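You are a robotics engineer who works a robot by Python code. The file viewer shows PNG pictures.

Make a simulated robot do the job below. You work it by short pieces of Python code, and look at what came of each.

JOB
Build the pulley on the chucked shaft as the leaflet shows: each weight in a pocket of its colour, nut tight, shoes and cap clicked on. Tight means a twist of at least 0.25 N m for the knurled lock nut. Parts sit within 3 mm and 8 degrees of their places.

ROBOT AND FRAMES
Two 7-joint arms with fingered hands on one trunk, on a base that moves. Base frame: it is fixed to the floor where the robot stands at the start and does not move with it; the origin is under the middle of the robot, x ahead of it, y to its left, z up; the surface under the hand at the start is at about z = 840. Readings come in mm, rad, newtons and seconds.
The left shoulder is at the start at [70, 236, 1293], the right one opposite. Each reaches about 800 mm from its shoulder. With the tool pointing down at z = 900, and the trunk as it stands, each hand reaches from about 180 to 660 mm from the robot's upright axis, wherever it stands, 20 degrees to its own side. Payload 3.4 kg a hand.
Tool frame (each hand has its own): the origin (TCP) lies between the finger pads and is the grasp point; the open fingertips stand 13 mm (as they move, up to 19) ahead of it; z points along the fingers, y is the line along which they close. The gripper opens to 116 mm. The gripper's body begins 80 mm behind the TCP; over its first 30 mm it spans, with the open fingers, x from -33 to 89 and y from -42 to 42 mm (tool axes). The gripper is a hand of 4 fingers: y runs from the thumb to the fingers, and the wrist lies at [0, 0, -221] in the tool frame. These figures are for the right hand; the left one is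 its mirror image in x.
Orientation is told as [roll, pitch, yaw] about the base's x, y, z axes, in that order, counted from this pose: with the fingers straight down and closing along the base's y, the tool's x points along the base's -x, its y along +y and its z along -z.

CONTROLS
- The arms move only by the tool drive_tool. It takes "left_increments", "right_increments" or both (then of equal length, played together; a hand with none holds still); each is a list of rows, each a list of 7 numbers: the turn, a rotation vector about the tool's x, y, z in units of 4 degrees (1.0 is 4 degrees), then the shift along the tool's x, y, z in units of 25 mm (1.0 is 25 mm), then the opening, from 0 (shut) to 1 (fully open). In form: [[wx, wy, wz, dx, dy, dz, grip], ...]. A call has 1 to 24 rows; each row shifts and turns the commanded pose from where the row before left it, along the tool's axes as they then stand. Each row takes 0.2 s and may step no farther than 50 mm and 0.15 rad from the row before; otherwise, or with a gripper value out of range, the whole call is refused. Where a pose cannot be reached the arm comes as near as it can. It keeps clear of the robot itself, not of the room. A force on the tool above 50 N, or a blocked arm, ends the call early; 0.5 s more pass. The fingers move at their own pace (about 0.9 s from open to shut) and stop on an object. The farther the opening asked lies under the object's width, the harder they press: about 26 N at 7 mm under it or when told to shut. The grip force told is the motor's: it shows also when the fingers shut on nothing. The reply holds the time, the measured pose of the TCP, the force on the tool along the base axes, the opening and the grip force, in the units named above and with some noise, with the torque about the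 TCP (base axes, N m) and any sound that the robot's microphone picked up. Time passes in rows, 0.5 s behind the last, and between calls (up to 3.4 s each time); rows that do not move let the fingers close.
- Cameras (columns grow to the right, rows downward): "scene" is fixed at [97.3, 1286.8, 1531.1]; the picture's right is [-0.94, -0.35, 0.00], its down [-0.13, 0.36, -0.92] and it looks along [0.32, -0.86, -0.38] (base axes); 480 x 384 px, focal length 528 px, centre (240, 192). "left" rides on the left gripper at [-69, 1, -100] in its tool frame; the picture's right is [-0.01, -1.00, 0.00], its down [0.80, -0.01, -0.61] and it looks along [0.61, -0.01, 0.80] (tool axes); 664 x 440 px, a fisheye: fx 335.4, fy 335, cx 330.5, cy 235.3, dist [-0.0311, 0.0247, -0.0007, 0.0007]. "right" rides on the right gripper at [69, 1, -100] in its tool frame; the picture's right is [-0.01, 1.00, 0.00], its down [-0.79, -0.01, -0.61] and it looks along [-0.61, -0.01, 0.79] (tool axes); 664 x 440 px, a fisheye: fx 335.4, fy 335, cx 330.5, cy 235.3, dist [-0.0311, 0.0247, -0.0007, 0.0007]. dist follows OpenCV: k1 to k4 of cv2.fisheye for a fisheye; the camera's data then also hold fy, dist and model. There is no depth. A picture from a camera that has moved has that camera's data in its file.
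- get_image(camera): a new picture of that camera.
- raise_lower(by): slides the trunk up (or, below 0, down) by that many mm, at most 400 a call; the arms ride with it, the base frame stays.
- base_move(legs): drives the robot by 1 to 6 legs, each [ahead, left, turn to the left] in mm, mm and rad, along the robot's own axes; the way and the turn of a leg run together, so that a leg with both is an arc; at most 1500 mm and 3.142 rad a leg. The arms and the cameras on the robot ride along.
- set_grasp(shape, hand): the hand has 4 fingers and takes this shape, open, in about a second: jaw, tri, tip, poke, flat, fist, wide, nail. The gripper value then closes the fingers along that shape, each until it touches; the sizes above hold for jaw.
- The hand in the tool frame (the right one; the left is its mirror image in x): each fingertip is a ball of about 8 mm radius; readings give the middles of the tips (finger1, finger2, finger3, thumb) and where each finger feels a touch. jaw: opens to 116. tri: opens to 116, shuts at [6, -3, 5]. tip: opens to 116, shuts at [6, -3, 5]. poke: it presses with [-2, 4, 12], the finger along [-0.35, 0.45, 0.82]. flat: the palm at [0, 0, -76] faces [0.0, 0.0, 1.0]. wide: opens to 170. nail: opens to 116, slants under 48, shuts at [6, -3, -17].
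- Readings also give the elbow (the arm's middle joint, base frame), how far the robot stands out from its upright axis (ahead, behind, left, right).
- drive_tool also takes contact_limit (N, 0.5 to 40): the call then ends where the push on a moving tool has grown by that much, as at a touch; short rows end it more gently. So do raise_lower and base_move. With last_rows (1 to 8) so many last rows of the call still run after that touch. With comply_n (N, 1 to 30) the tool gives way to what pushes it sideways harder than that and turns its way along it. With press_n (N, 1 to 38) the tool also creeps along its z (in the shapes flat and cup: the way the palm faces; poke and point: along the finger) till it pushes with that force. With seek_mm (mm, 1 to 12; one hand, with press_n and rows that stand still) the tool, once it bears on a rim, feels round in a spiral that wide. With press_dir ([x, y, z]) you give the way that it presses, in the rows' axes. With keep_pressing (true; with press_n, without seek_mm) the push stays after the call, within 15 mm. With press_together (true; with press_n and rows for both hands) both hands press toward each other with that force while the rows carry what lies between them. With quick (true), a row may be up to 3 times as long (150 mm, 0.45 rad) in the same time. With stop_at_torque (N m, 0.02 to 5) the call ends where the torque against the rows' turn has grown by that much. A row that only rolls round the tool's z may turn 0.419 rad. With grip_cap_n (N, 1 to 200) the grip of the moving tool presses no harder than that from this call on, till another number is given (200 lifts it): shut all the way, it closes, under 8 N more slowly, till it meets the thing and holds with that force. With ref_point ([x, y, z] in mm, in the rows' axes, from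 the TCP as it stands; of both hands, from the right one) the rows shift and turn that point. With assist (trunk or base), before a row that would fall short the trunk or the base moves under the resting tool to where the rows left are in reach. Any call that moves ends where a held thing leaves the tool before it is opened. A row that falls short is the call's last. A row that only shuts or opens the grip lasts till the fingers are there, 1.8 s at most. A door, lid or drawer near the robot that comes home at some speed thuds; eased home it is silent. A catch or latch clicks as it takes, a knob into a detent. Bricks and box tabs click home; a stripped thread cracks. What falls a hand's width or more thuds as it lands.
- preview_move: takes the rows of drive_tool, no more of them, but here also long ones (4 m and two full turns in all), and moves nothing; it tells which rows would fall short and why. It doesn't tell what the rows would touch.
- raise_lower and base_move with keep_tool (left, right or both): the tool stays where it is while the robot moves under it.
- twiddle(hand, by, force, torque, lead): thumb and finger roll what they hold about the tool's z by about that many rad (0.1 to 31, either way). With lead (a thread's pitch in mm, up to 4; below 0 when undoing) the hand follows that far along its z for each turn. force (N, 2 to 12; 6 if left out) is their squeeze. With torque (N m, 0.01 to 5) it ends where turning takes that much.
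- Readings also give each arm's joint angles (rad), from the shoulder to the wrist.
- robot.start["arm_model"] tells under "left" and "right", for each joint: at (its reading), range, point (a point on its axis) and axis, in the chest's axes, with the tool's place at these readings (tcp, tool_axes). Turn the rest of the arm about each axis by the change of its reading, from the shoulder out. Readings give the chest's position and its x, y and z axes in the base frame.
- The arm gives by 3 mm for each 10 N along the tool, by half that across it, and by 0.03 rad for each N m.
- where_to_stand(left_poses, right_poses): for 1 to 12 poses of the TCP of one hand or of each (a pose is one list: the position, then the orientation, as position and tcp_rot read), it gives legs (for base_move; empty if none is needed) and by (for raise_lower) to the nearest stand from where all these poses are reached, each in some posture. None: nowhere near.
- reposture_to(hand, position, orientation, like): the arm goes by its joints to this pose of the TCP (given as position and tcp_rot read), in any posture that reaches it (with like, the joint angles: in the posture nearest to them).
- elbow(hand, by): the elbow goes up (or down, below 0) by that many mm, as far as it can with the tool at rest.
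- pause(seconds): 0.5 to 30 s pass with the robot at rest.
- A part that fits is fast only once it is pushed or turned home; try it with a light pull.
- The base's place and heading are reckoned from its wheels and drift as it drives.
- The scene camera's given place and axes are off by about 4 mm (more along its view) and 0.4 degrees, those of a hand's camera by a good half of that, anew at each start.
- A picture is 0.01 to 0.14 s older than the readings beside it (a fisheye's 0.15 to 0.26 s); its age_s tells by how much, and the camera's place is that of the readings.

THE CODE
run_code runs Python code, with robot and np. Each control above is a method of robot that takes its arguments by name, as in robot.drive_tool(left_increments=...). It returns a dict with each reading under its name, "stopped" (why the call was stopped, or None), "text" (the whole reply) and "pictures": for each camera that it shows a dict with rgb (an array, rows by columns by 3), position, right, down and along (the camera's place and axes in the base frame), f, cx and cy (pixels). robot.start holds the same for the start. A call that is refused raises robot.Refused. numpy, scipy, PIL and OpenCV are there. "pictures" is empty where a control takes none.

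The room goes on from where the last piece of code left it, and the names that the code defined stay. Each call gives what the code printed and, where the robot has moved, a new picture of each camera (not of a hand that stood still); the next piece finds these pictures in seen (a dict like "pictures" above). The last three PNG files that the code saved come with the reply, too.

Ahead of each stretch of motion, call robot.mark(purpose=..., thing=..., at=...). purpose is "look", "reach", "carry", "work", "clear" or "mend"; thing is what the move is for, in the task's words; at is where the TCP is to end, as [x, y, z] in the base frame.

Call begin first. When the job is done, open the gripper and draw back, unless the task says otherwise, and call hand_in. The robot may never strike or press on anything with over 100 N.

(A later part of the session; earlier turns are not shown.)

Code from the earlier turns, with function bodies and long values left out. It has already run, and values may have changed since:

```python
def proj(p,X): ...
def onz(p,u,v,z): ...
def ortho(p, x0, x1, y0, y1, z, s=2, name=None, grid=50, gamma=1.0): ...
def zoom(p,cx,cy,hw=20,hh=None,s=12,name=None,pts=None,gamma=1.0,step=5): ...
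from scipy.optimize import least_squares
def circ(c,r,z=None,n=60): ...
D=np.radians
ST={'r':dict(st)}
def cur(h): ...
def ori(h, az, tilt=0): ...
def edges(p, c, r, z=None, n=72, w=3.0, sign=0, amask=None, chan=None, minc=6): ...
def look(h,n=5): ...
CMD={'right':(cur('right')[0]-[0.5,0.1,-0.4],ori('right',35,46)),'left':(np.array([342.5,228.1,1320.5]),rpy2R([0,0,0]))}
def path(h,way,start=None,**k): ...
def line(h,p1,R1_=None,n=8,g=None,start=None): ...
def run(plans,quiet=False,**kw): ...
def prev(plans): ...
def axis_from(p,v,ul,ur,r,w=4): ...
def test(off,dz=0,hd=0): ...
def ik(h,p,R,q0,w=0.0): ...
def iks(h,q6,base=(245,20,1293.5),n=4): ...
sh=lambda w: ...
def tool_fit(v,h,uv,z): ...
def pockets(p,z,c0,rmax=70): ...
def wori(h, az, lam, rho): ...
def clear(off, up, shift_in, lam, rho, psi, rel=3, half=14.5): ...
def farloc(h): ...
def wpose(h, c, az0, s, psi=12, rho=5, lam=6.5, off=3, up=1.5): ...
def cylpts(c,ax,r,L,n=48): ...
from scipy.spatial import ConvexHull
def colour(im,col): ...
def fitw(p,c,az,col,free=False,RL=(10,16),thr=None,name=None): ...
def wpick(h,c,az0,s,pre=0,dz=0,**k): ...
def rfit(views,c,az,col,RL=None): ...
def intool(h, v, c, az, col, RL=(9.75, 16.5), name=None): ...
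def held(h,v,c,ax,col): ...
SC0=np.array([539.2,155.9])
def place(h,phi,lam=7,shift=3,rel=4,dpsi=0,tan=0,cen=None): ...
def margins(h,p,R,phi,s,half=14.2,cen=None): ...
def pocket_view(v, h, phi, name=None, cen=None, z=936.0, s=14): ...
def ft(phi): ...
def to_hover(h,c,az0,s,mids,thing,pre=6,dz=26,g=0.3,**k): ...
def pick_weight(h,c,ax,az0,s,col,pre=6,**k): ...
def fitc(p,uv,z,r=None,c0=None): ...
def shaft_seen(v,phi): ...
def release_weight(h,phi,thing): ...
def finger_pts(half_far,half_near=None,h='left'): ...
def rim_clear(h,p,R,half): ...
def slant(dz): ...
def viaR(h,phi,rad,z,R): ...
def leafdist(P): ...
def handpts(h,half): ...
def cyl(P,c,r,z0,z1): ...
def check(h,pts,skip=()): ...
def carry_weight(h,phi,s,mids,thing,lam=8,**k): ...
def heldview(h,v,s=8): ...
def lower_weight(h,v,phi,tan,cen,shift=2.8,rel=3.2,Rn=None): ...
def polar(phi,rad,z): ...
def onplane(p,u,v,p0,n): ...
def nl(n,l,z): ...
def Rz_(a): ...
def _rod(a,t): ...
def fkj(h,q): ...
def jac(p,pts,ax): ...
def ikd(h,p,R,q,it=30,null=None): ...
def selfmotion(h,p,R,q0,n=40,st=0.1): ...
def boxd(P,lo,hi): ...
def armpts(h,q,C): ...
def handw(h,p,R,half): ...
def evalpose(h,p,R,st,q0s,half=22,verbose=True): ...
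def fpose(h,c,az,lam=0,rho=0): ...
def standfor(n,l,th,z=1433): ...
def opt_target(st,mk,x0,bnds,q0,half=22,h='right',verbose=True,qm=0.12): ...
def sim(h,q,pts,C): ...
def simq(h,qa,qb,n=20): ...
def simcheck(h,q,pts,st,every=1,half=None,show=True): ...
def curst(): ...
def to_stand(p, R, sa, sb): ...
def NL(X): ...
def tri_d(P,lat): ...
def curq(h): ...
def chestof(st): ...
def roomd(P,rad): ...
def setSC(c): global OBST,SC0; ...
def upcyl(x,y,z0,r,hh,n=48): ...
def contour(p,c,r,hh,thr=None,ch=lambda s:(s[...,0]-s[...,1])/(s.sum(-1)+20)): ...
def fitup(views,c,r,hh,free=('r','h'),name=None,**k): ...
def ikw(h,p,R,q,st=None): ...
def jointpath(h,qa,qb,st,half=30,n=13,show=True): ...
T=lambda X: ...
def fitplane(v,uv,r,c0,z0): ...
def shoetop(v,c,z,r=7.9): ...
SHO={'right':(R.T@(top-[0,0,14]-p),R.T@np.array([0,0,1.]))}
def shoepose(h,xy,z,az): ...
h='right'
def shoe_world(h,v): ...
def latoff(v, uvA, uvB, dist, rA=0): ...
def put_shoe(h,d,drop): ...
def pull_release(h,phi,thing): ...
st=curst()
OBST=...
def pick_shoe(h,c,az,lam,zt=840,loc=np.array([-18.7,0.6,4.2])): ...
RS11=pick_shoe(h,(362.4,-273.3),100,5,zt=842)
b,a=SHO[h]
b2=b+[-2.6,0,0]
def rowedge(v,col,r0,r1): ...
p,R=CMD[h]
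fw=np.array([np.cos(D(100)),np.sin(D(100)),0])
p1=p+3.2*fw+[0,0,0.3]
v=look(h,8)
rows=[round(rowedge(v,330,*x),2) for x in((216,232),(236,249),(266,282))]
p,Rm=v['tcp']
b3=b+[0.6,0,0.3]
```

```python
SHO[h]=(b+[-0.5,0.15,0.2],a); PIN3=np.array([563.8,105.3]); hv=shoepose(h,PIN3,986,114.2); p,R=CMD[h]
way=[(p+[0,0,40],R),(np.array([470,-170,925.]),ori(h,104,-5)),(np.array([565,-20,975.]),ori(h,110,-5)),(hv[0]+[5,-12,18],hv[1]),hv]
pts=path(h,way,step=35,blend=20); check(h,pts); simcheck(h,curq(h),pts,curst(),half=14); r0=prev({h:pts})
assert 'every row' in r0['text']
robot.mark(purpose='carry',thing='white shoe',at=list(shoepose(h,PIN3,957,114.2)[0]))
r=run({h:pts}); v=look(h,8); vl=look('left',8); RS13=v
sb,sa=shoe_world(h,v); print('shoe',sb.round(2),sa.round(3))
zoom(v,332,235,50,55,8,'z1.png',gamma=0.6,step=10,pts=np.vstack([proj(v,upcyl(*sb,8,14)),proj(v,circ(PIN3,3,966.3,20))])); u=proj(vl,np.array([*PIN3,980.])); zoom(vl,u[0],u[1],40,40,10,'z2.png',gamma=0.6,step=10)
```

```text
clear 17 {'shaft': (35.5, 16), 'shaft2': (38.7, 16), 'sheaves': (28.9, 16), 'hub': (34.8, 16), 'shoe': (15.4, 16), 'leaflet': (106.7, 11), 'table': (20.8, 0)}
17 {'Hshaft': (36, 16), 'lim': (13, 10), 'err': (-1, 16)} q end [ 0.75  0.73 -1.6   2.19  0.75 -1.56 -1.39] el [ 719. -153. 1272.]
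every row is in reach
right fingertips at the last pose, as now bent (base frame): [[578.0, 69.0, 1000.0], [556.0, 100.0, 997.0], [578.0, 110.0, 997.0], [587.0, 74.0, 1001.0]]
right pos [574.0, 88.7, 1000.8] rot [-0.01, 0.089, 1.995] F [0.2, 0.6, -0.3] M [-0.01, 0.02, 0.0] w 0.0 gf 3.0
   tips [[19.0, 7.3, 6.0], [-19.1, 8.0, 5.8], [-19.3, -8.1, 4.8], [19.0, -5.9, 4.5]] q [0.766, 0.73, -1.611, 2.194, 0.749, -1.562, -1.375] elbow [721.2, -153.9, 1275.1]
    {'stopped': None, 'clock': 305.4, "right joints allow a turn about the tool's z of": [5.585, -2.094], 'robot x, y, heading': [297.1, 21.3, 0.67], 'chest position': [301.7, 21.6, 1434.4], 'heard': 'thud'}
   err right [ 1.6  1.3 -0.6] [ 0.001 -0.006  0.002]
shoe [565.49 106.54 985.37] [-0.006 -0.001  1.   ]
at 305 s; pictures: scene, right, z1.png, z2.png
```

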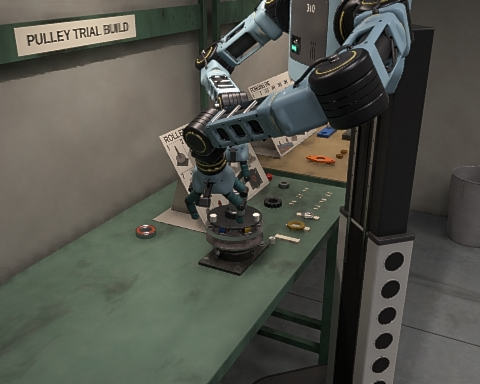

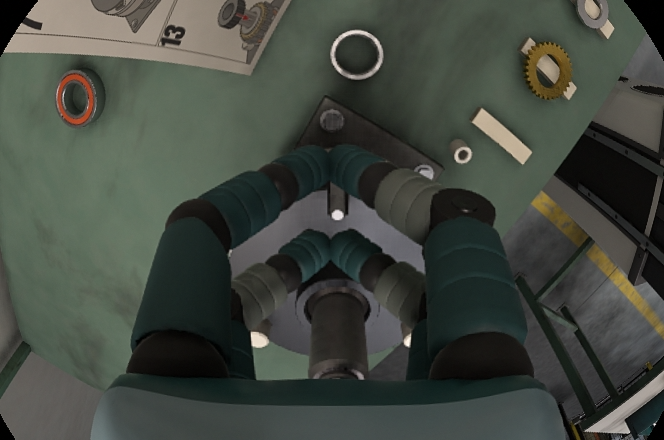

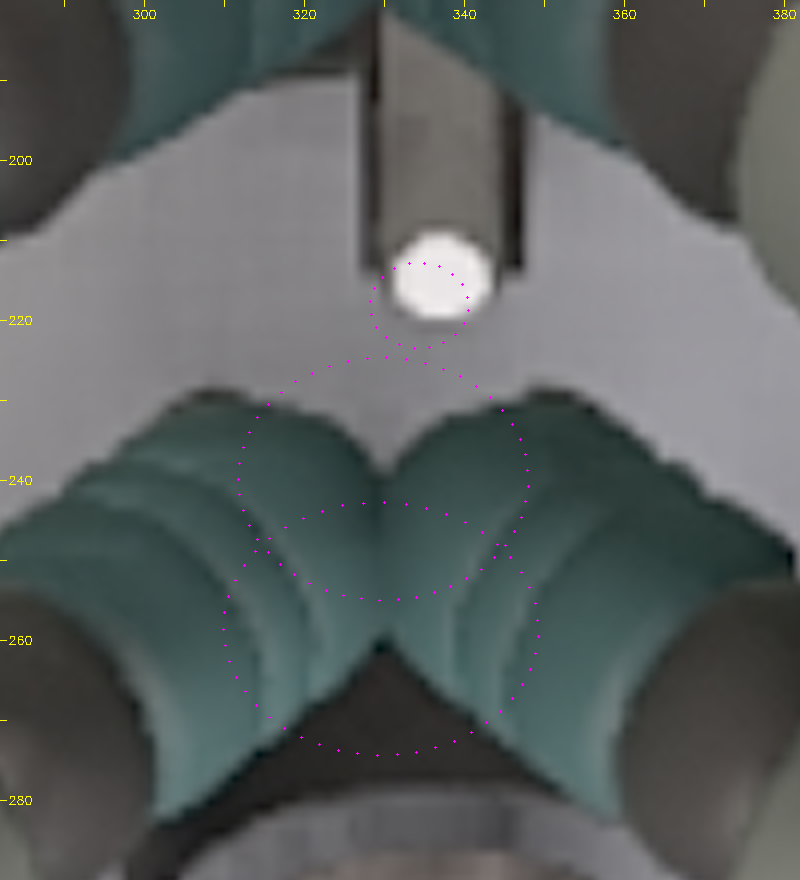

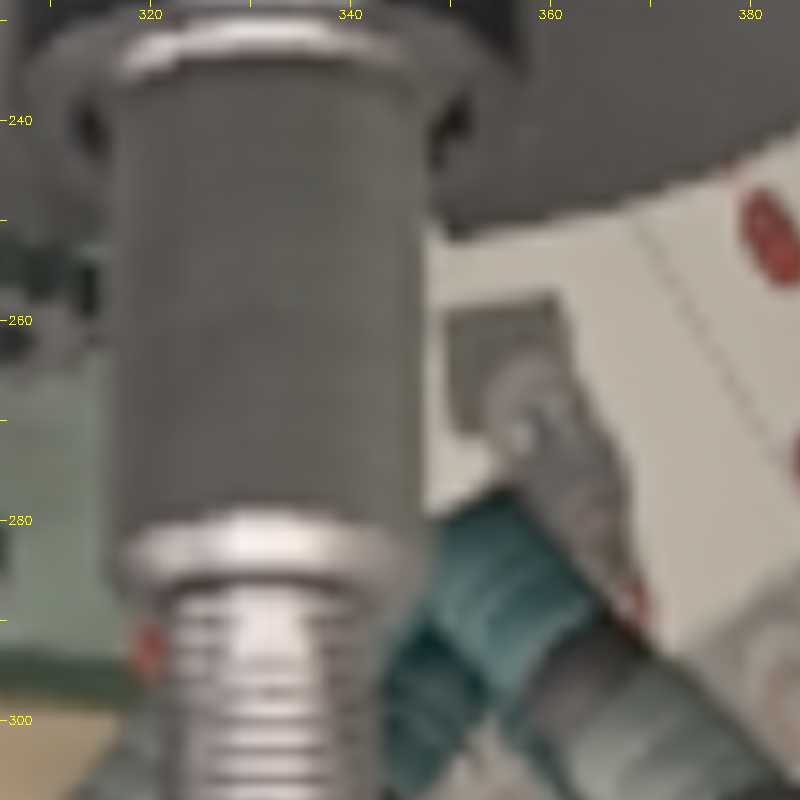

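```python
print(r['text'][:200])
zoom(RS13,462,150,28,28,14,'z1.png',gamma=0.7)
print(onz(RS13,463.5,156,854),onz(RS13,459,147,840))
ortho(RS13,380,640,-160,180,841,s=3,name='z2.png',gamma=0.7)
sc=look('scene',8); zoom(sc,275,228,45,35,10,'z3.png',gamma=0.7)
```

```text
clock: 305.4
left_position: [502.3, 336.5, 1053.7]
left_tcp_rot: [-0.002, 0.439, 1.755]
left_wrist_force: [-0.2, 0.0, 0.4]
left_moment: [0.04, 0.0, -0.02]
left_width: 81.4
left_grasp_force: 0.2
left_s
[463.67075484  62.79970738 854.        ] [464.74702059  59.40150079 840.        ]
at 305 s; pictures: z1.png, z2.png, z3.png
```

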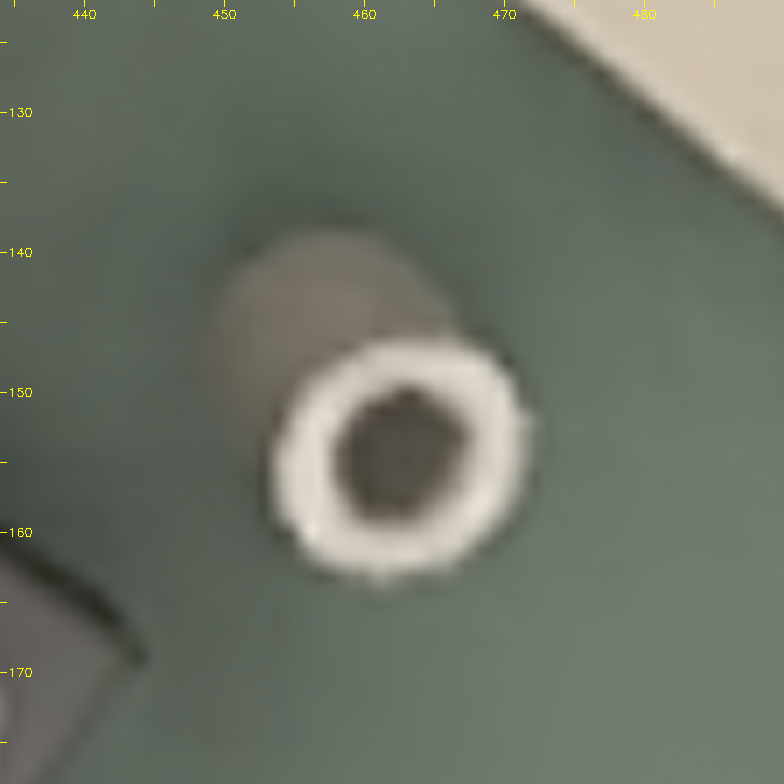

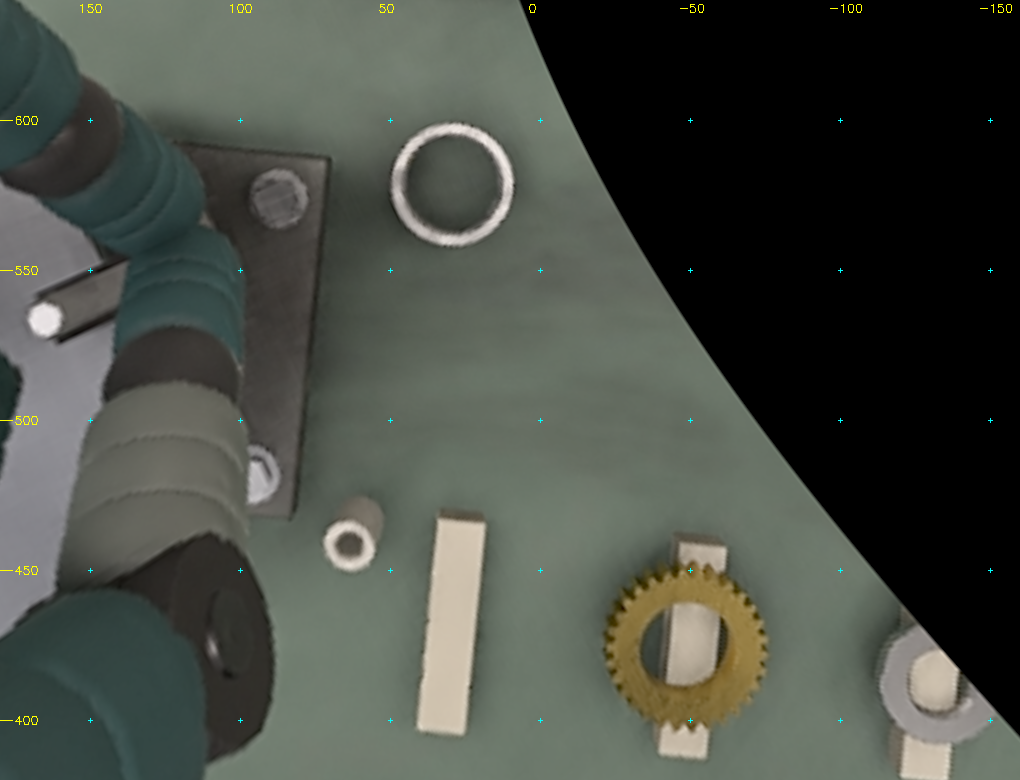

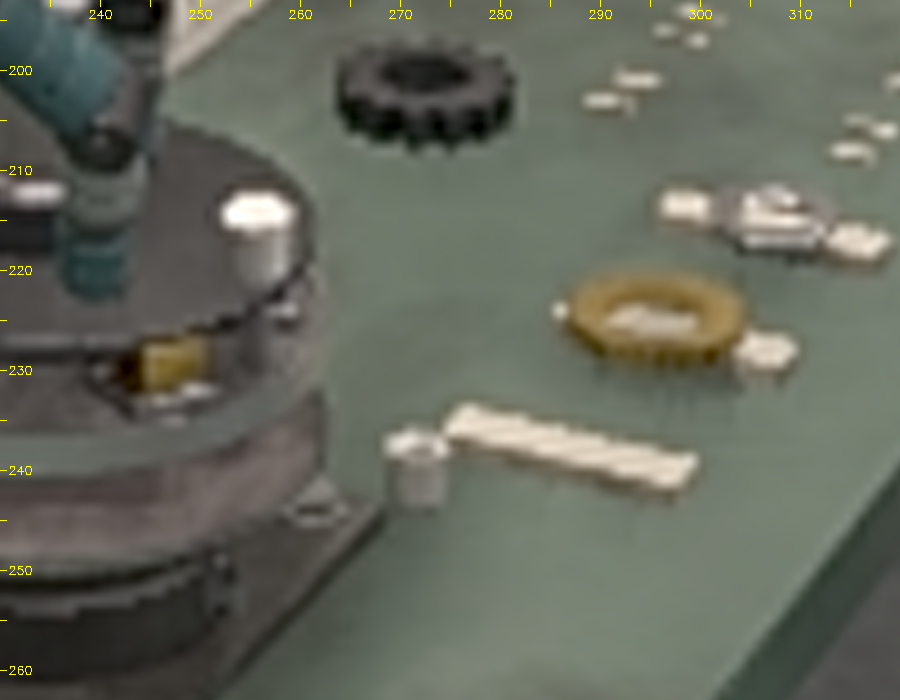

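```python
PARTS={'spacer':((579,29),21,852),'gold':((431,-48),27,854.5),'washer':((417,-130),20,851),'sprocket':((545,-185),30,855),'nut':((553,-338),20,858),'cap':((620,-386),15,865)}
def boxn(P,a,b,z0,z1): return boxd(P,[min(a[0],b[0]),min(a[1],b[1]),z0],[max(a[0],b[0]),max(a[1],b[1]),z1])
def check2(h,pts,skip=(),half=None):
    best={}
    for i,(p,R,g) in enumerate(pts):
        P,rad=handw(h,p,R,half or max(8+g*58,13.5))
        ds=[(n,(cyl(P,c,r_,z0,z1)-rad).min()) for n,c,r_,z0,z1 in OBST]+[(n,(cyl(P,np.array(c,float),r_,830,z1)-rad).min()) for n,(c,r_,z1) in PARTS.items()]
        ds+=[('leaflet',(leafdist(P)-rad).min()),('table',(P[:,2]-rad).min()-840),('base',(boxn(P,(456,133),(578,297),830,851)-rad).min()),('bolt',(cyl(P,np.array([484,96.]),10,830,860)-rad).min()),('body',(cyl(P,SC0,48,830,890)-rad).min()),('stick',(boxn(P,(391,69),(465,87),830,847)-rad).min())]
        for n,d in ds:
            if n not in skip and (n not in best or d<best[n][0]): best[n]=(round(float(d),1),i)
    print('near',len(pts),{k:x for k,x in best.items() if x[0]<25})
print(NL(np.array([469,82,850.])),NL(np.array([586,70,850.])),NL(np.array([468,35,847.])),NL(np.array([397,25,847.])))
q=fitup([RS13],(465,61,840),8,14,free=()); fitup([RS13],(465,61,840),8,14,free=('z',))
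S3=np.array([q[0],q[1],849.5]); AZ=-92
pk1=fpose(h,S3,AZ,70); p,R=CMD[h]
way=[(p+[8,-25,15],ori(h,100,-5),0.1),(np.array([570,-20,1010.]),ori(h,30,-8),0.24),(np.array([520,-40,985.]),ori(h,-45,-25),0.24),(np.array([475,15,930.]),ori(h,-85,-58),0.24),(pk1[0]+[0,-8,30],pk1[1],0.24),(*pk1,0.24)]
pts=path(h,way,step=35,blend=15); check2(h,pts); qs=simcheck(h,curq(h),pts,curst())
for i in range(0,len(pts),4): print(i,pts[i][0].round(),qs[i].round(2),armpts(h,qs[i],chestof(st))[2].round())
LAY=np.array([522,-50,850.]); w2=[fpose(h,S3+[0,-3,25],AZ,68)+(0,),fpose(h,(495,0,890),AZ,45)+(0,),fpose(h,LAY+[0,0,20],AZ,5)+(0,),fpose(h,LAY,AZ,2)+(0,)]
pts2=path(h,w2,start=pk1,step=25,blend=10); check2(h,pts2); qs2=simcheck(h,qs[-1],pts2,curst())
w3=[fpose(h,LAY+[0,0,25],AZ,5)+(0.24,),fpose(h,LAY+[0,-3,25],AZ,75)+(0.24,),fpose(h,LAY+[0,0,-1.5],AZ,75)+(0.24,)]
pts3=path(h,w3,start=pts2[-1][:2],step=25,blend=10); check2(h,pts3); qs3=simcheck(h,qs2[-1],pts3,curst())
```

```text
(np.float64(456.8), np.float64(134.2), np.float64(850.0)) (np.float64(574.4), np.float64(135.4), np.float64(850.0)) (np.float64(461.1), np.float64(87.4), np.float64(847.0)) (np.float64(391.7), np.float64(69.4), np.float64(847.0))
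cyl [464.83  61.52 840.     8.    14.  ] res 0.62
cyl [474.95  59.42 858.46   8.    14.  ] res 0.31
near 33 {'sheaves': (18.3, 32), 'shoe': (19.8, 0), 'gold': (11.1, 32), 'table': (1.2, 32), 'base': (9.6, 32), 'bolt': (17.0, 32), 'stick': (1.5, 32)}
33 {'lim': (8, 11), 'err': (-1, 0)} q end [-0.73  0.28 -0.39  1.31 -0.55  0.71  1.8 ] el [ 417. -271. 1219.]
0 [ 575.   80. 1006.] [ 0.75  0.76 -1.59  2.22  0.77 -1.56 -1.32] [ 721. -160. 1277.]
4 [ 578.   40. 1015.] [ 0.65  0.93 -1.49  2.33  0.78 -1.55 -0.89] [ 715. -208. 1288.]
8 [ 573.    5. 1012.] [ 0.52  1.07 -1.42  2.39  0.78 -1.46 -0.46] [ 705. -249. 1303.]
12 [ 565.  -22. 1007.] [ 0.4   1.23 -1.36  2.43  0.8  -1.29 -0.04] [ 695. -283. 1329.]
16 [545. -30. 998.] [ 0.28  1.34 -1.33  2.42  0.84 -1.    0.35] [ 687. -306. 1353.]
20 [526. -38. 988.] [ 0.14  1.44 -1.35  2.41  0.73 -0.68  0.82] [ 678. -322. 1375.]
24 [502. -18. 963.] [-0.2   1.38 -1.23  2.24  0.03 -0.21  1.66] [ 659. -332. 1356.]
28 [476.  14. 932.] [-0.98  0.73 -0.43  1.89 -0.58  0.28  2.03] [ 481. -357. 1295.]
32 [465.  64. 869.] [-0.73  0.28 -0.39  1.31 -0.55  0.71  1.8 ] [ 417. -271. 1220.]
near 12 {'sheaves': (23.4, 0), 'table': (1.7, 11), 'base': (15.1, 0), 'bolt': (18.9, 0), 'stick': (14.3, 0)}
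12 {'lim': (22, 3), 'err': (-1, 3)} q end [-0.31  0.81 -0.99  1.97  0.13 -1.09  1.83] el [ 576. -294. 1234.]
near 14 {'gold': (20.9, 13), 'sprocket': (-0.7, 13), 'table': (0.2, 13)}
14 {'lim': (10, 7), 'err': (-1, 9)} q end [-0.72  0.32 -0.08  1.05 -0.67  1.18  1.91] el [ 435. -279. 1219.]
at 305 s; pictures: none, as the robot has not moved
```

```python
S3=np.array([464.5,62,850.]); pk1=fpose(h,S3,AZ,68)
way=[(p+[8,-25,10],ori(h,100,-5),0.1),(np.array([570,-15,990.]),ori(h,30,-10),0.24),(np.array([520,-25,965.]),ori(h,-45,-30),0.24),(np.array([478,25,925.]),ori(h,-85,-58),0.24),(pk1[0]+[0,-4,30],pk1[1],0.24)]
pts=path(h,way,step=35,blend=15); check2(h,pts+[(*pk1,0.22)]); qs=simcheck(h,curq(h),pts,curst())
r0=prev({h:pts[:24]})
assert 'every row' in r0['text']
robot.mark(purpose='mend',thing='white shoe',at=list(pk1[0]))
r=run({h:pts}); v=look(h,8); RS14=v; u=proj(v,S3); zoom(v,u[0],u[1],40,40,9,'z1.png',gamma=0.7,pts=proj(v,upcyl(464.5,62,840,8,14)))
```

```text
near 33 {'sheaves': (17.5, 32), 'shoe': (18.3, 0), 'gold': (14.6, 32), 'table': (1.7, 32), 'base': (9.3, 32), 'bolt': (16.4, 32), 'stick': (2.9, 32)}
32 {'lim': (17, 11), 'err': (-1, 0)} q end [-0.68  0.6  -0.74  1.54  0.15  0.52  1.37] el [ 483. -311. 1236.]
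every row is in reach
right fingertips at the last pose, as now bent (base frame): [[508.0, 5.0, 964.0], [528.0, -19.0, 942.0], [515.0, -28.0, 942.0], [498.0, -4.0, 964.0]]
right pos [467.1, 62.6, 900.0] rot [0.009, 1.189, -1.597] F [0.6, 0.1, 0.0] M [-0.01, 0.04, -0.01] w 27.0 gf 0.3
   tips [[19.1, 23.0, 5.1], [-18.4, 22.3, 5.3], [-17.8, -21.9, 5.5], [18.3, -21.8, 4.9]] q [-0.637, 0.621, -0.791, 1.529, 0.237, 0.538, 1.309] elbow [490.5, -309.3, 1237.8]
    {'stopped': None, 'clock': 313.2, "right joints allow a turn about the tool's z of": [2.094, -5.236], 'robot x, y, heading': [297.1, 21.3, 0.67], 'chest position': [298.2, 22.3, 1435.2]}
   err right [2.5 1.7 0.7] [ 0.002 -0.003  0.   ]
at 313 s; pictures: scene, right, z1.png
```

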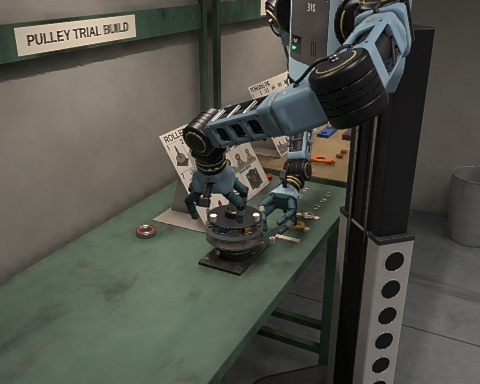

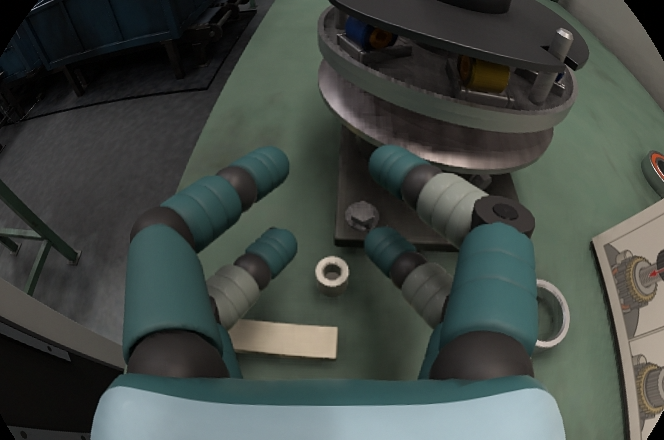

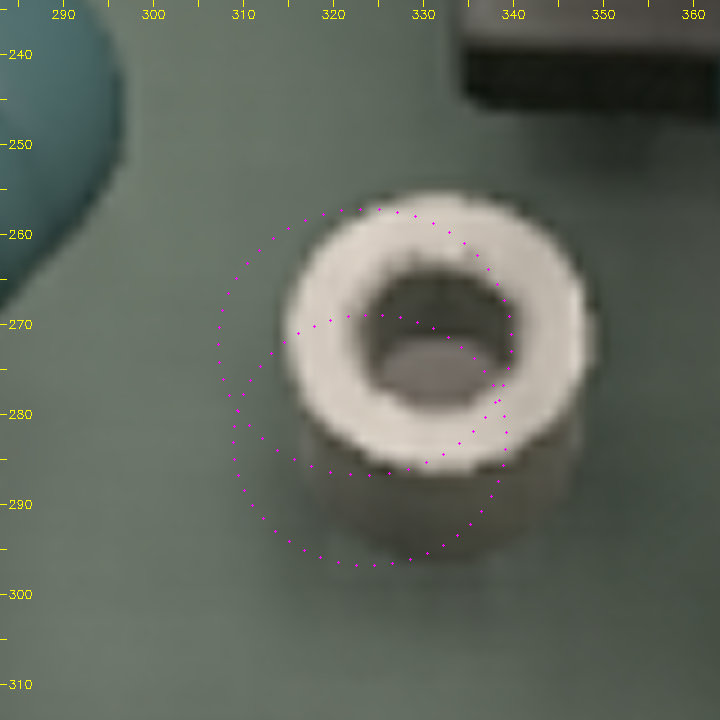

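```python
def ringtop(v,c,z):
    uv=edges(v,(c[0],c[1],z),8,w=2.5,sign=-1,minc=8); q,res,n=fitc(v,uv,z,None,np.array(c[:2])); uv=edges(v,(q[0],q[1],z),4.2,w=1.5,sign=1,minc=8); q2,res2,n2=fitc(v,uv,z,None,q[:2]); print('ring',z,q,res,n,q2,res2); return (q[:2]+q2[:2])/2
c=onz(v,331.8,271,854); c=ringtop(v,c,854)
LOC=np.array([-18.9,0.5,4.1]); R=pk1[1]; e=cur(h)[0]-CMD[h][0]; a=np.array([*c,850.0])-R@LOC-e*0.8
r=run({h:line(h,a+[0,0,10],R,n=2,g=0.2)+[(a+[0,0,5],R,0.2),(a,R,0.2)]},contact_limit=3)
v=look(h,8); RS15=v; c=ringtop(v,c,854); p,Rm=v['tcp']; d=np.array([*c,849.8])-(p+Rm@LOC); print(d.round(2))
zoom(v,332,245,45,45,8,'z1.png',gamma=0.7,pts=proj(v,upcyl(*c,840,8,14)))
```

```text
ring 854 [468.49  62.4    8.14] 0.08 72 [468.49  61.94   4.43] 0.09
right pos [466.7, 66.8, 868.7] rot [0.009, 1.189, -1.597] F [0.6, 0.5, -0.2] M [-0.01, -0.02, 0.01] w 22.8 gf 0.1
   tips [[18.6, 19.1, 5.2], [-18.9, 18.6, 4.7], [-18.9, -19.0, 5.0], [17.4, -18.3, 5.1]] q [-0.539, 0.55, -0.841, 1.351, 0.216, 0.604, 1.346] elbow [492.7, -288.8, 1215.7]
    {'stopped': None, 'clock': 314.9, "right joints allow a turn about the tool's z of": [2.094, -5.061], 'robot x, y, heading': [297.1, 21.3, 0.67], 'chest position': [298.1, 22.6, 1435.2]}
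   err right [0.6 2.7 0.2] [ 0.002 -0.003  0.   ]
ring 854 [467.54  60.52   7.95] 0.06 72 [467.58  59.97   4.39] 0.12
[ 0.41 -3.3   0.17]
at 315 s; pictures: scene, right, z1.png
```

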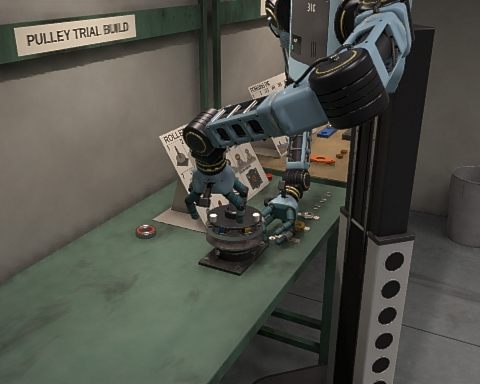

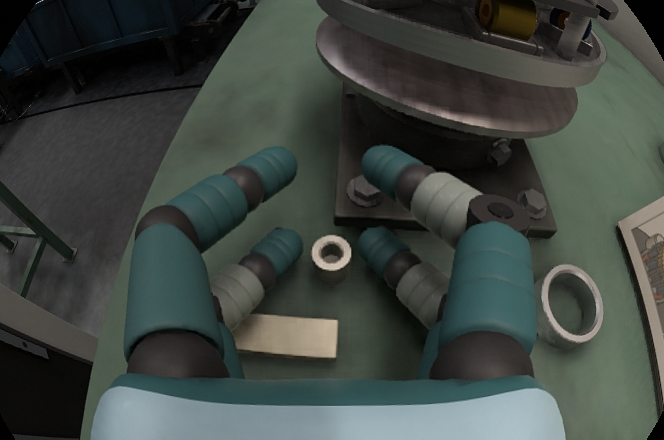

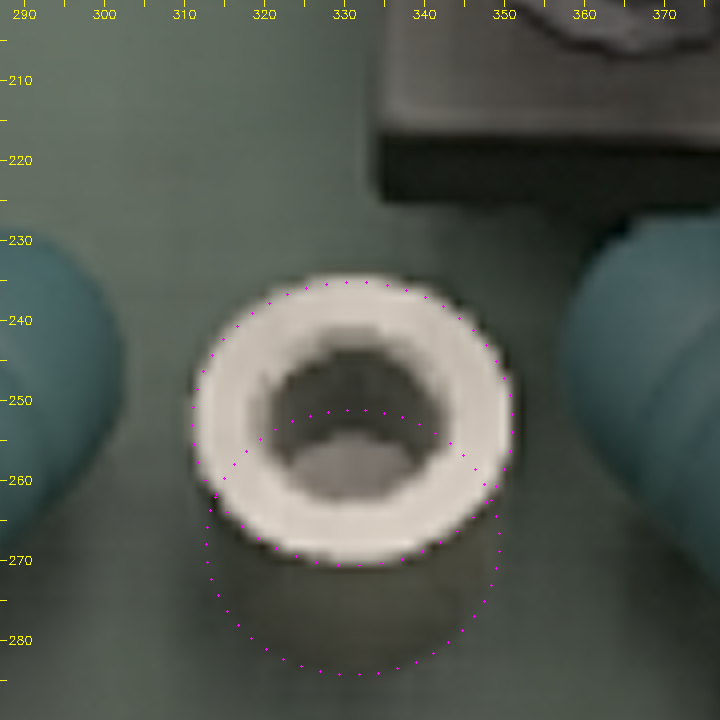

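```python
p,R=CMD[h]; d=np.array([0.4,-3.1,-0.2])
r=run({h:[(p+d,R,0.18),(p+d,R,0.16),(p+d,R,0.0),(p+d,R,0.0)]},grip_cap_n=6)
v=look(h,8); RS16=v; c=ringtop(v,c,854); p,Rm=v['tcp']; print((Rm.T@(np.array([*c,849.8])-p)).round(2))
zoom(v,332,245,45,45,8,'z1.png',gamma=0.7,pts=proj(v,upcyl(*c,840,8,14)))
```

```text
right pos [468.6, 63.6, 868.8] rot [0.009, 1.189, -1.596] F [-0.7, 0.4, -1.2] M [-0.05, -0.02, -0.02] w 1.9 gf 5.6
   tips [[19.4, 5.8, 4.8], [-18.6, 14.0, 3.9], [-19.8, -13.9, 3.3], [17.8, -5.3, 4.5]] q [-0.545, 0.555, -0.84, 1.349, 0.216, 0.611, 1.346] elbow [494.4, -286.3, 1218.5]
    {'stopped': None, 'clock': 316.8, 'left_mean force': [0.04, 0.05, 0.19], 'right_mean force': [0.04, -0.17, 0.17], 'right_touch': [None, [-19.4, 7.5, 2.2], [-18.8, -7.9, 3.0], None], "right joints allow a turn about the tool's z of": [2.094, -5.061], 'robot x, y, heading': [297.1, 21.3, 0.67], 'chest position': [298.1, 22.5, 1435.2]}
   err right [2.1 2.6 0.5] [ 0.002 -0.003  0.001]
ring 854 [468.58  61.77   8.13] 0.06 72 [468.57  61.1    4.5 ] 0.12
[-18.44  -0.02   5.07]
at 317 s; pictures: scene, right, z1.png
```

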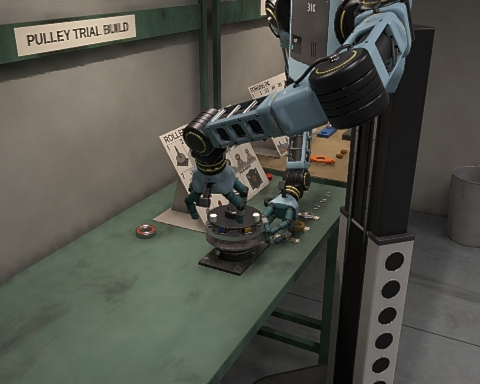

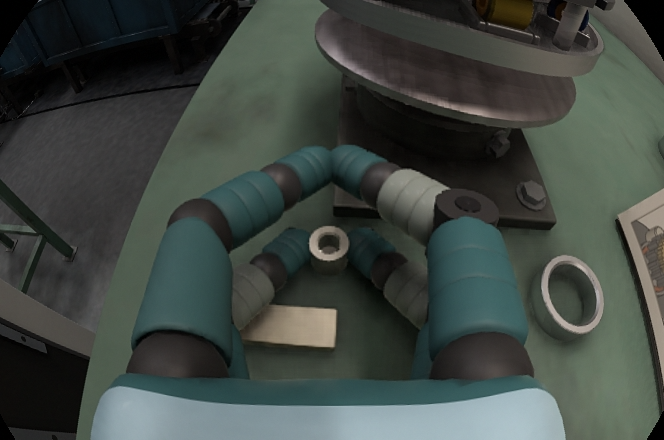

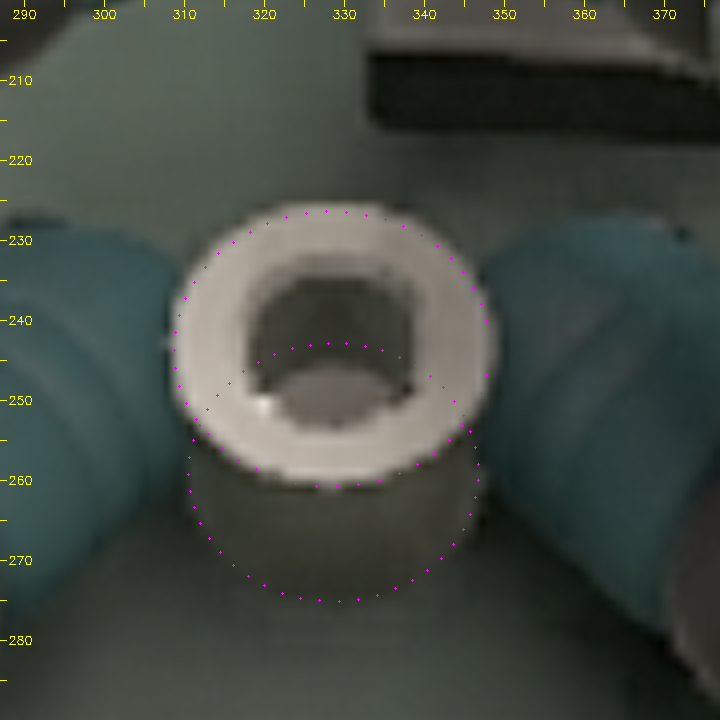

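```python
p,R=CMD[h]; PL=np.array([-18.4,0,5.1]); AZ2=-110; LAY=np.array([523,-45,851.3])
def ppose(c,az,lam): R=wori(h,az,lam,0); return np.array(c,float)-R@PL,R
e=np.array([1.5,1.5,0.3])
way=[(p+[0,-3,18],R),ppose((497,5,875),-101,40),ppose(LAY+[0,0,12]-e,AZ2,3)]
pts=path(h,way,step=25,blend=10); check2(h,pts+[(*ppose(LAY,AZ2,1.5),0.2)]); simcheck(h,curq(h),pts,curst())
robot.mark(purpose='mend',thing='white shoe',at=list(ppose(LAY,AZ2,1.5)[0]))
r=run({h:pts},quiet=True); ez=(cur(h)[0]-CMD[h][0])[2]; print(r['stopped'],r.get('heard'),r['right_fingertips'],ez)
a=ppose(LAY-[e[0],e[1],ez+0.5],AZ2,1.5)
r=run({h:line(h,*a,n=4)},contact_limit=1.8)
v=look(h,8); zoom(v,332,240,45,45,8,'z1.png',gamma=0.7)
```

```text
near 13 {'sheaves': (18.7, 12), 'spacer': (22.6, 12), 'table': (3.6, 12), 'base': (17.7, 0), 'bolt': (22.5, 0), 'stick': (11.5, 0)}
12 {'lim': (12, 6), 'err': (-1, 4)} q end [-0.88  0.04 -0.18  2.02 -0.1  -1.11  1.2 ] el [ 353. -245. 1239.]
None None [[19.4, 5.8, 4.8], [-18.6, 14.0, 3.9], [-19.8, -13.9, 3.3], [17.8, -5.3, 4.5]] 0.7440077778815066
right pos [529.1, -28.1, 854.7] rot [0.002, 0.033, -1.923] F [-0.3, -0.6, 0.3] M [0.01, 0.0, -0.01] w 2.0 gf 6.3
   tips [[19.4, 5.8, 4.8], [-18.6, 14.0, 3.9], [-19.8, -13.9, 3.3], [17.8, -5.3, 4.5]] q [-0.831, 0.049, -0.187, 1.96, -0.103, -1.101, 1.23] elbow [361.3, -238.1, 1232.1]
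    {'stopped': None, 'clock': 321.9, 'right_touch': [None, [-19.9, 6.7, 1.9], [-18.5, -9.5, 2.8], None], "right joints allow a turn about the tool's z of": [0.524, -6.109], 'robot x, y, heading': [297.1, 21.3, 0.67], 'chest position': [299.1, 21.4, 1436.8]}
   err right [ 1.4  1.2 -0.9] [ 0.006 -0.004 -0.003]
at 322 s; pictures: scene, right, z1.png
```

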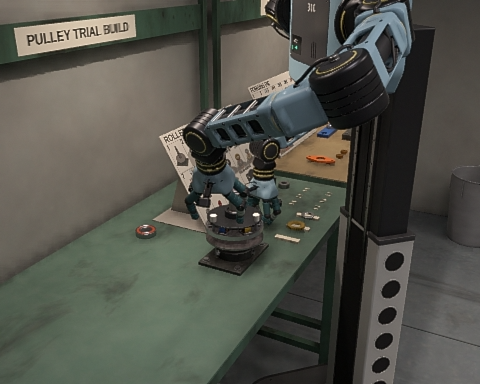

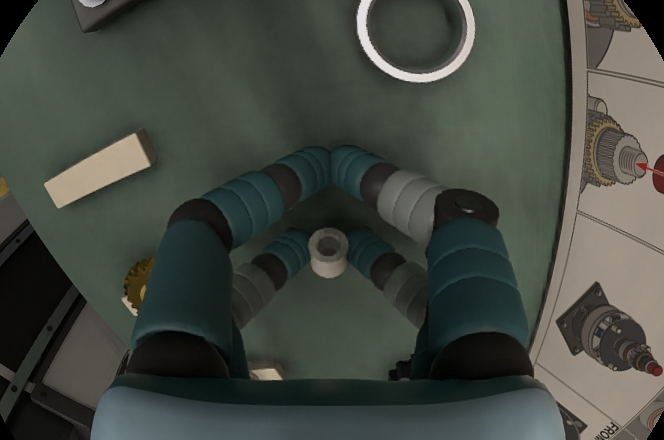

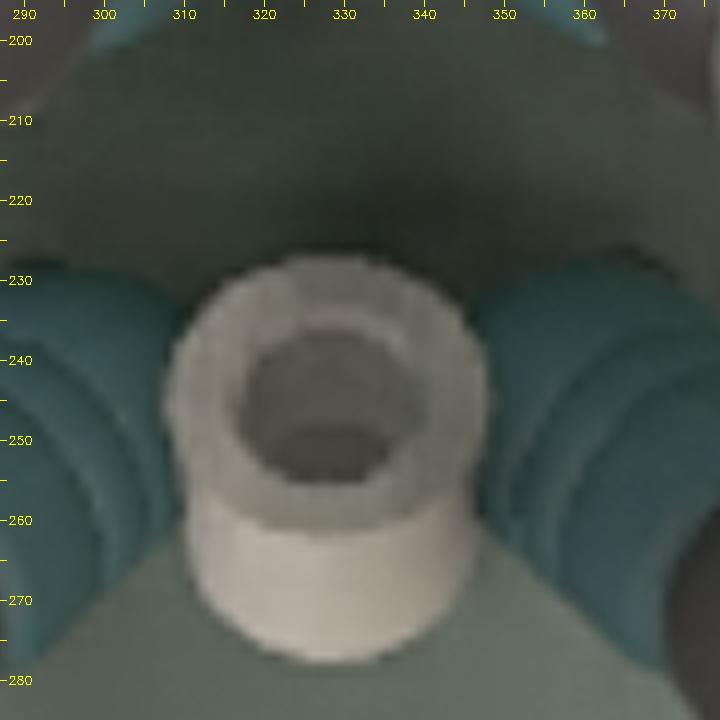

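```python
p,R=CMD[h]
r=run({h:line(h,p+[0,0,-3.0],n=4)},contact_limit=1.8)
p,R=CMD[h]; r=run({h:[(p,R,0.2),(p,R,0.2),(p,R,0.2)]})
v=look(h,8); RS17=v; zoom(v,332,240,45,45,8,'z1.png',gamma=0.7)
```

```text
right pos [529.0, -28.3, 854.5] rot [0.002, 0.033, -1.925] F [-0.9, -0.7, 0.8] M [0.0, 0.03, -0.01] w 2.0 gf 6.2
   tips [[19.4, 5.8, 4.8], [-18.6, 14.0, 3.9], [-19.8, -13.9, 3.3], [17.8, -5.3, 4.5]] q [-0.831, 0.049, -0.187, 1.958, -0.105, -1.1, 1.23] elbow [361.3, -238.1, 1232.1]
    {'stopped': "stopped in row 4 (right hand): the force on the tool changed by as much as was asked; the commanded pose now lies on the row's line, as far along as the tool got", 'clock': 323.4, 'right_touch': [None, [-19.1, 6.6, 2.6], [-18.9, -9.7, 2.7], None], "right joints allow a turn about the tool's z of": [0.524, -6.109], 'robot x, y, heading': [297.1, 21.3, 0.67], 'chest position': [299.3, 21.4, 1436.8]}
   err right [1.3 1.  0. ] [ 0.006 -0.004 -0.005]
right pos [531.2, -27.6, 857.5] rot [0.002, 0.033, -1.925] F [0.1, -0.7, -0.5] M [0.02, 0.04, -0.04] w 23.8 gf 0.0
   tips [[18.7, 20.0, 5.5], [-18.6, 20.0, 4.1], [-18.8, -20.3, 4.2], [18.2, -18.6, 4.3]] q [-0.834, 0.051, -0.187, 1.967, -0.103, -1.107, 1.229] elbow [361.7, -242.1, 1228.8]
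    {'stopped': None, 'clock': 324.7, 'left_mean force': [0.03, 0.09, 0.05], 'right_mean force': [0.08, 0.07, 0.01], "right joints allow a turn about the tool's z of": [0.524, -6.109], 'robot x, y, heading': [297.1, 21.3, 0.67], 'chest position': [299.1, 21.4, 1436.8]}
   err right [3.5 1.7 3. ] [ 0.006 -0.004 -0.005]
at 325 s; pictures: scene, right, z1.png
```

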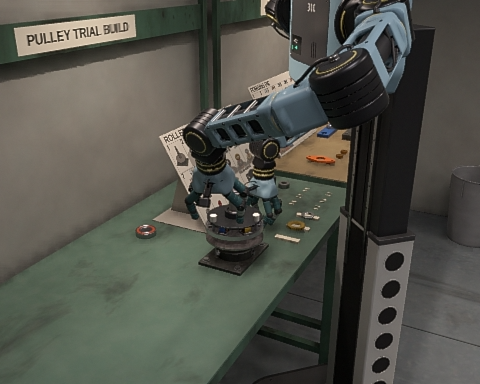

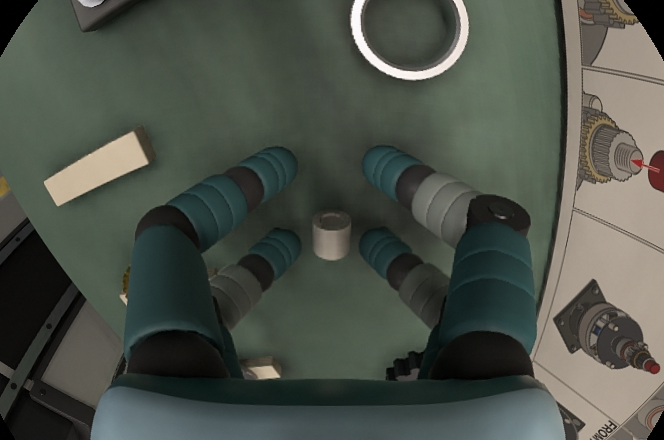

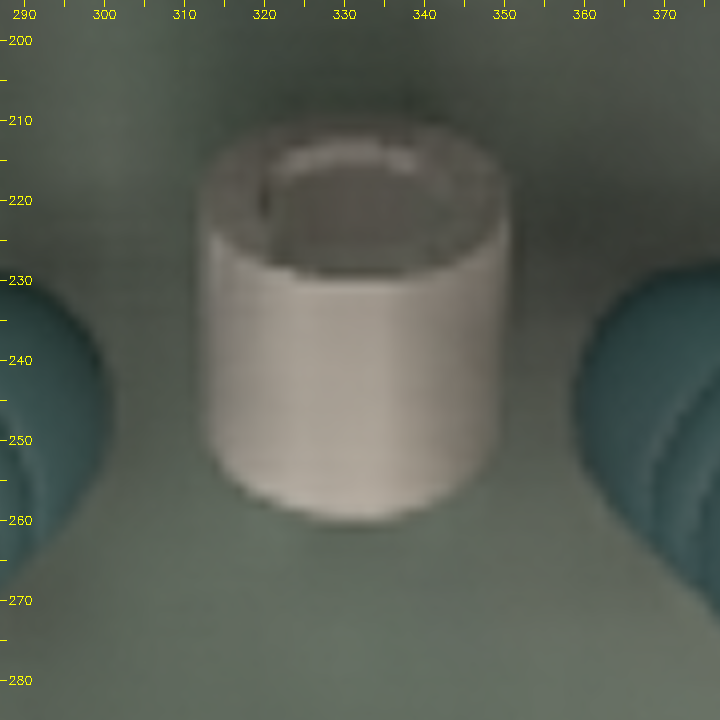

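```python
def fitlying(v,c,az,name=None,pts_=None):
    cn=contour(v,(c[0],c[1],c[2]-8),9,16) if pts_ is None else np.array(pts_,float)
    def P_(q): return proj(v,cylpts(np.array([q[0],q[1],c[2]]),np.array([np.cos(q[2]),np.sin(q[2]),0]),8,14,72))
    def f(q): E=ConvexHull(P_(q)).equations; return (cn@E[:,:2].T+E[:,2]).max(1)
    s=least_squares(f,[c[0],c[1],D(az)],loss='soft_l1',f_scale=0.7); s=least_squares(f,s.x,loss='cauchy',f_scale=0.5); q=s.x; print('lying',q[:2].round(2),round(np.degrees(q[2]),1),'res',np.median(abs(s.fun)).round(2))
    if name: P=P_(q); m=P.mean(0); zoom(v,m[0],m[1],38,38,9,name,pts=P,gamma=0.7)
    return np.array([q[0],q[1],c[2]]),np.degrees(q[2])
c,az_=fitlying(v,onz(v,331.5,235,848),-110,'z2.png')
ax_=np.array([np.cos(D(az_)),np.sin(D(az_)),0]); tgt=c+1.0*ax_; tgt[2]=848.5
def lpose(c,az,lam): R=wori(h,az,lam,0); return np.array(c,float)-R@LOC,R
way=[(*lpose(tgt+[-1.5,-1.2,14],AZ2,10),0.24),(*lpose(tgt+[-1.5,-1.2,20],az_,45),0.24),(*lpose(tgt+[-1.5,-1.2,12],az_,75),0.24)]
pts=path(h,way,step=25,blend=8); check2(h,pts+[(*lpose(tgt,az_,75),0.22)]); qs=simcheck(h,curq(h),pts,curst()); r0=prev({h:pts})
```

```text
lying [527.79 -40.57] -112.3 res 0.36
near 13 {'spacer': (22.7, 0), 'gold': (4.9, 12), 'washer': (16.5, 12), 'sprocket': (10.5, 12), 'table': (-0.0, 12)}
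12 {'lim': (7, 5), 'err': (-1, 7)} q end [-0.72  0.5  -0.61  1.14  0.31  1.05  1.4 ] el [ 460. -303. 1235.]
every row is in reach
right fingertips at the last pose, as now bent (base frame): [[550.0, -39.0, 899.0], [546.0, -48.0, 863.0], [509.0, -33.0, 863.0], [514.0, -24.0, 898.0]]
at 325 s; pictures: scene, z2.png
```

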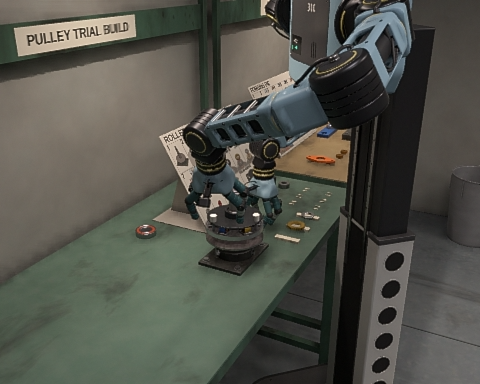

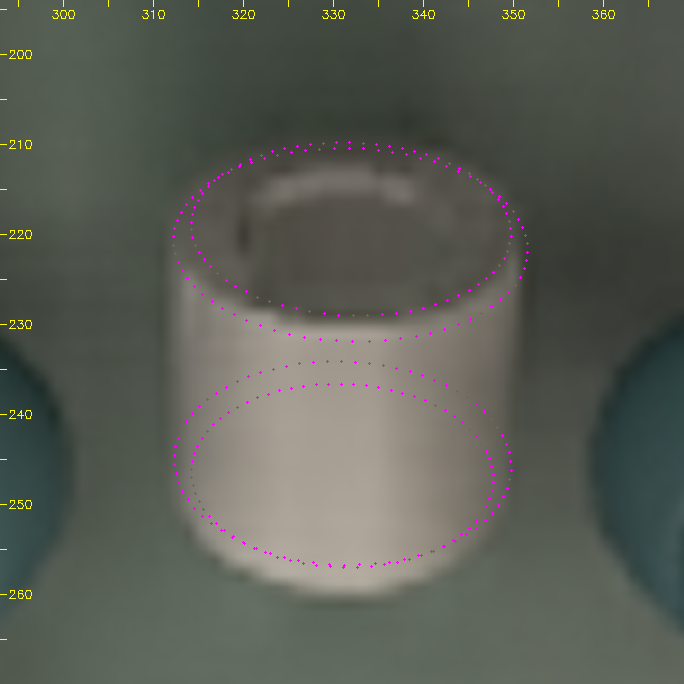

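```python
az_=-110.8; ax_=np.array([np.cos(D(az_)),np.sin(D(az_)),0]); tgt=c+1.3*ax_; tgt[2]=848.5
way=[(*lpose(tgt+[-1.5,-1.2,14],AZ2,10),0.24),(*lpose(tgt+[-1.5,-1.2,20],az_,45),0.24),(*lpose(tgt+[-1.5,-1.2,10],az_,75),0.22)]
pts=path(h,way,step=25,blend=8)
robot.mark(purpose='mend',thing='white shoe',at=list(lpose(tgt,az_,75)[0]))
r=run({h:pts}); v=look(h,8); RS18=v
def fitlying(v,c,az,name=None,L=15.2):
    cn=contour(v,(c[0],c[1],c[2]-8),9,16)
    def P_(q): return proj(v,cylpts(np.array([q[0],q[1],c[2]]),np.array([np.cos(q[2]),np.sin(q[2]),0]),8,L,72))
    def f(q): E=ConvexHull(P_(q)).equations; return (cn@E[:,:2].T+E[:,2]).max(1)
    s=least_squares(f,[c[0],c[1],D(az)],loss='soft_l1',f_scale=0.7); s=least_squares(f,s.x,loss='cauchy',f_scale=0.5); q=s.x; print('lying',q[:2].round(2),round(np.degrees(q[2]),1),'res',np.median(abs(s.fun)).round(2))
    if name: P=P_(q); m=P.mean(0); zoom(v,m[0],m[1],38,38,9,name,pts=P[ConvexHull(P).vertices],gamma=0.7)
    return np.array([q[0],q[1],c[2]]),np.degrees(q[2])
c,az2=fitlying(v,c,az_,'z1.png')
```

```text
right pos [527.5, -40.8, 879.9] rot [-0.007, 1.314, -1.94] F [0.6, -0.8, 0.5] M [0.03, 0.04, -0.01] w 26.2 gf 0.1
   tips [[19.4, 21.3, 5.6], [-19.1, 21.1, 3.5], [-18.6, -20.8, 4.3], [17.5, -19.9, 5.2]] q [-0.709, 0.524, -0.621, 1.152, 0.302, 1.044, 1.412] elbow [464.8, -306.9, 1235.9]
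    {'stopped': None, 'clock': 327.7, "right joints allow a turn about the tool's z of": [1.745, -5.061], 'robot x, y, heading': [297.1, 21.3, 0.67], 'chest position': [299.4, 19.3, 1436.8]}
   err right [1.8 1.1 2.1] [ 0.005 -0.     0.001]
lying [526.43 -41.35] -112.0 res 0.21
at 328 s; pictures: scene, right, z1.png
```

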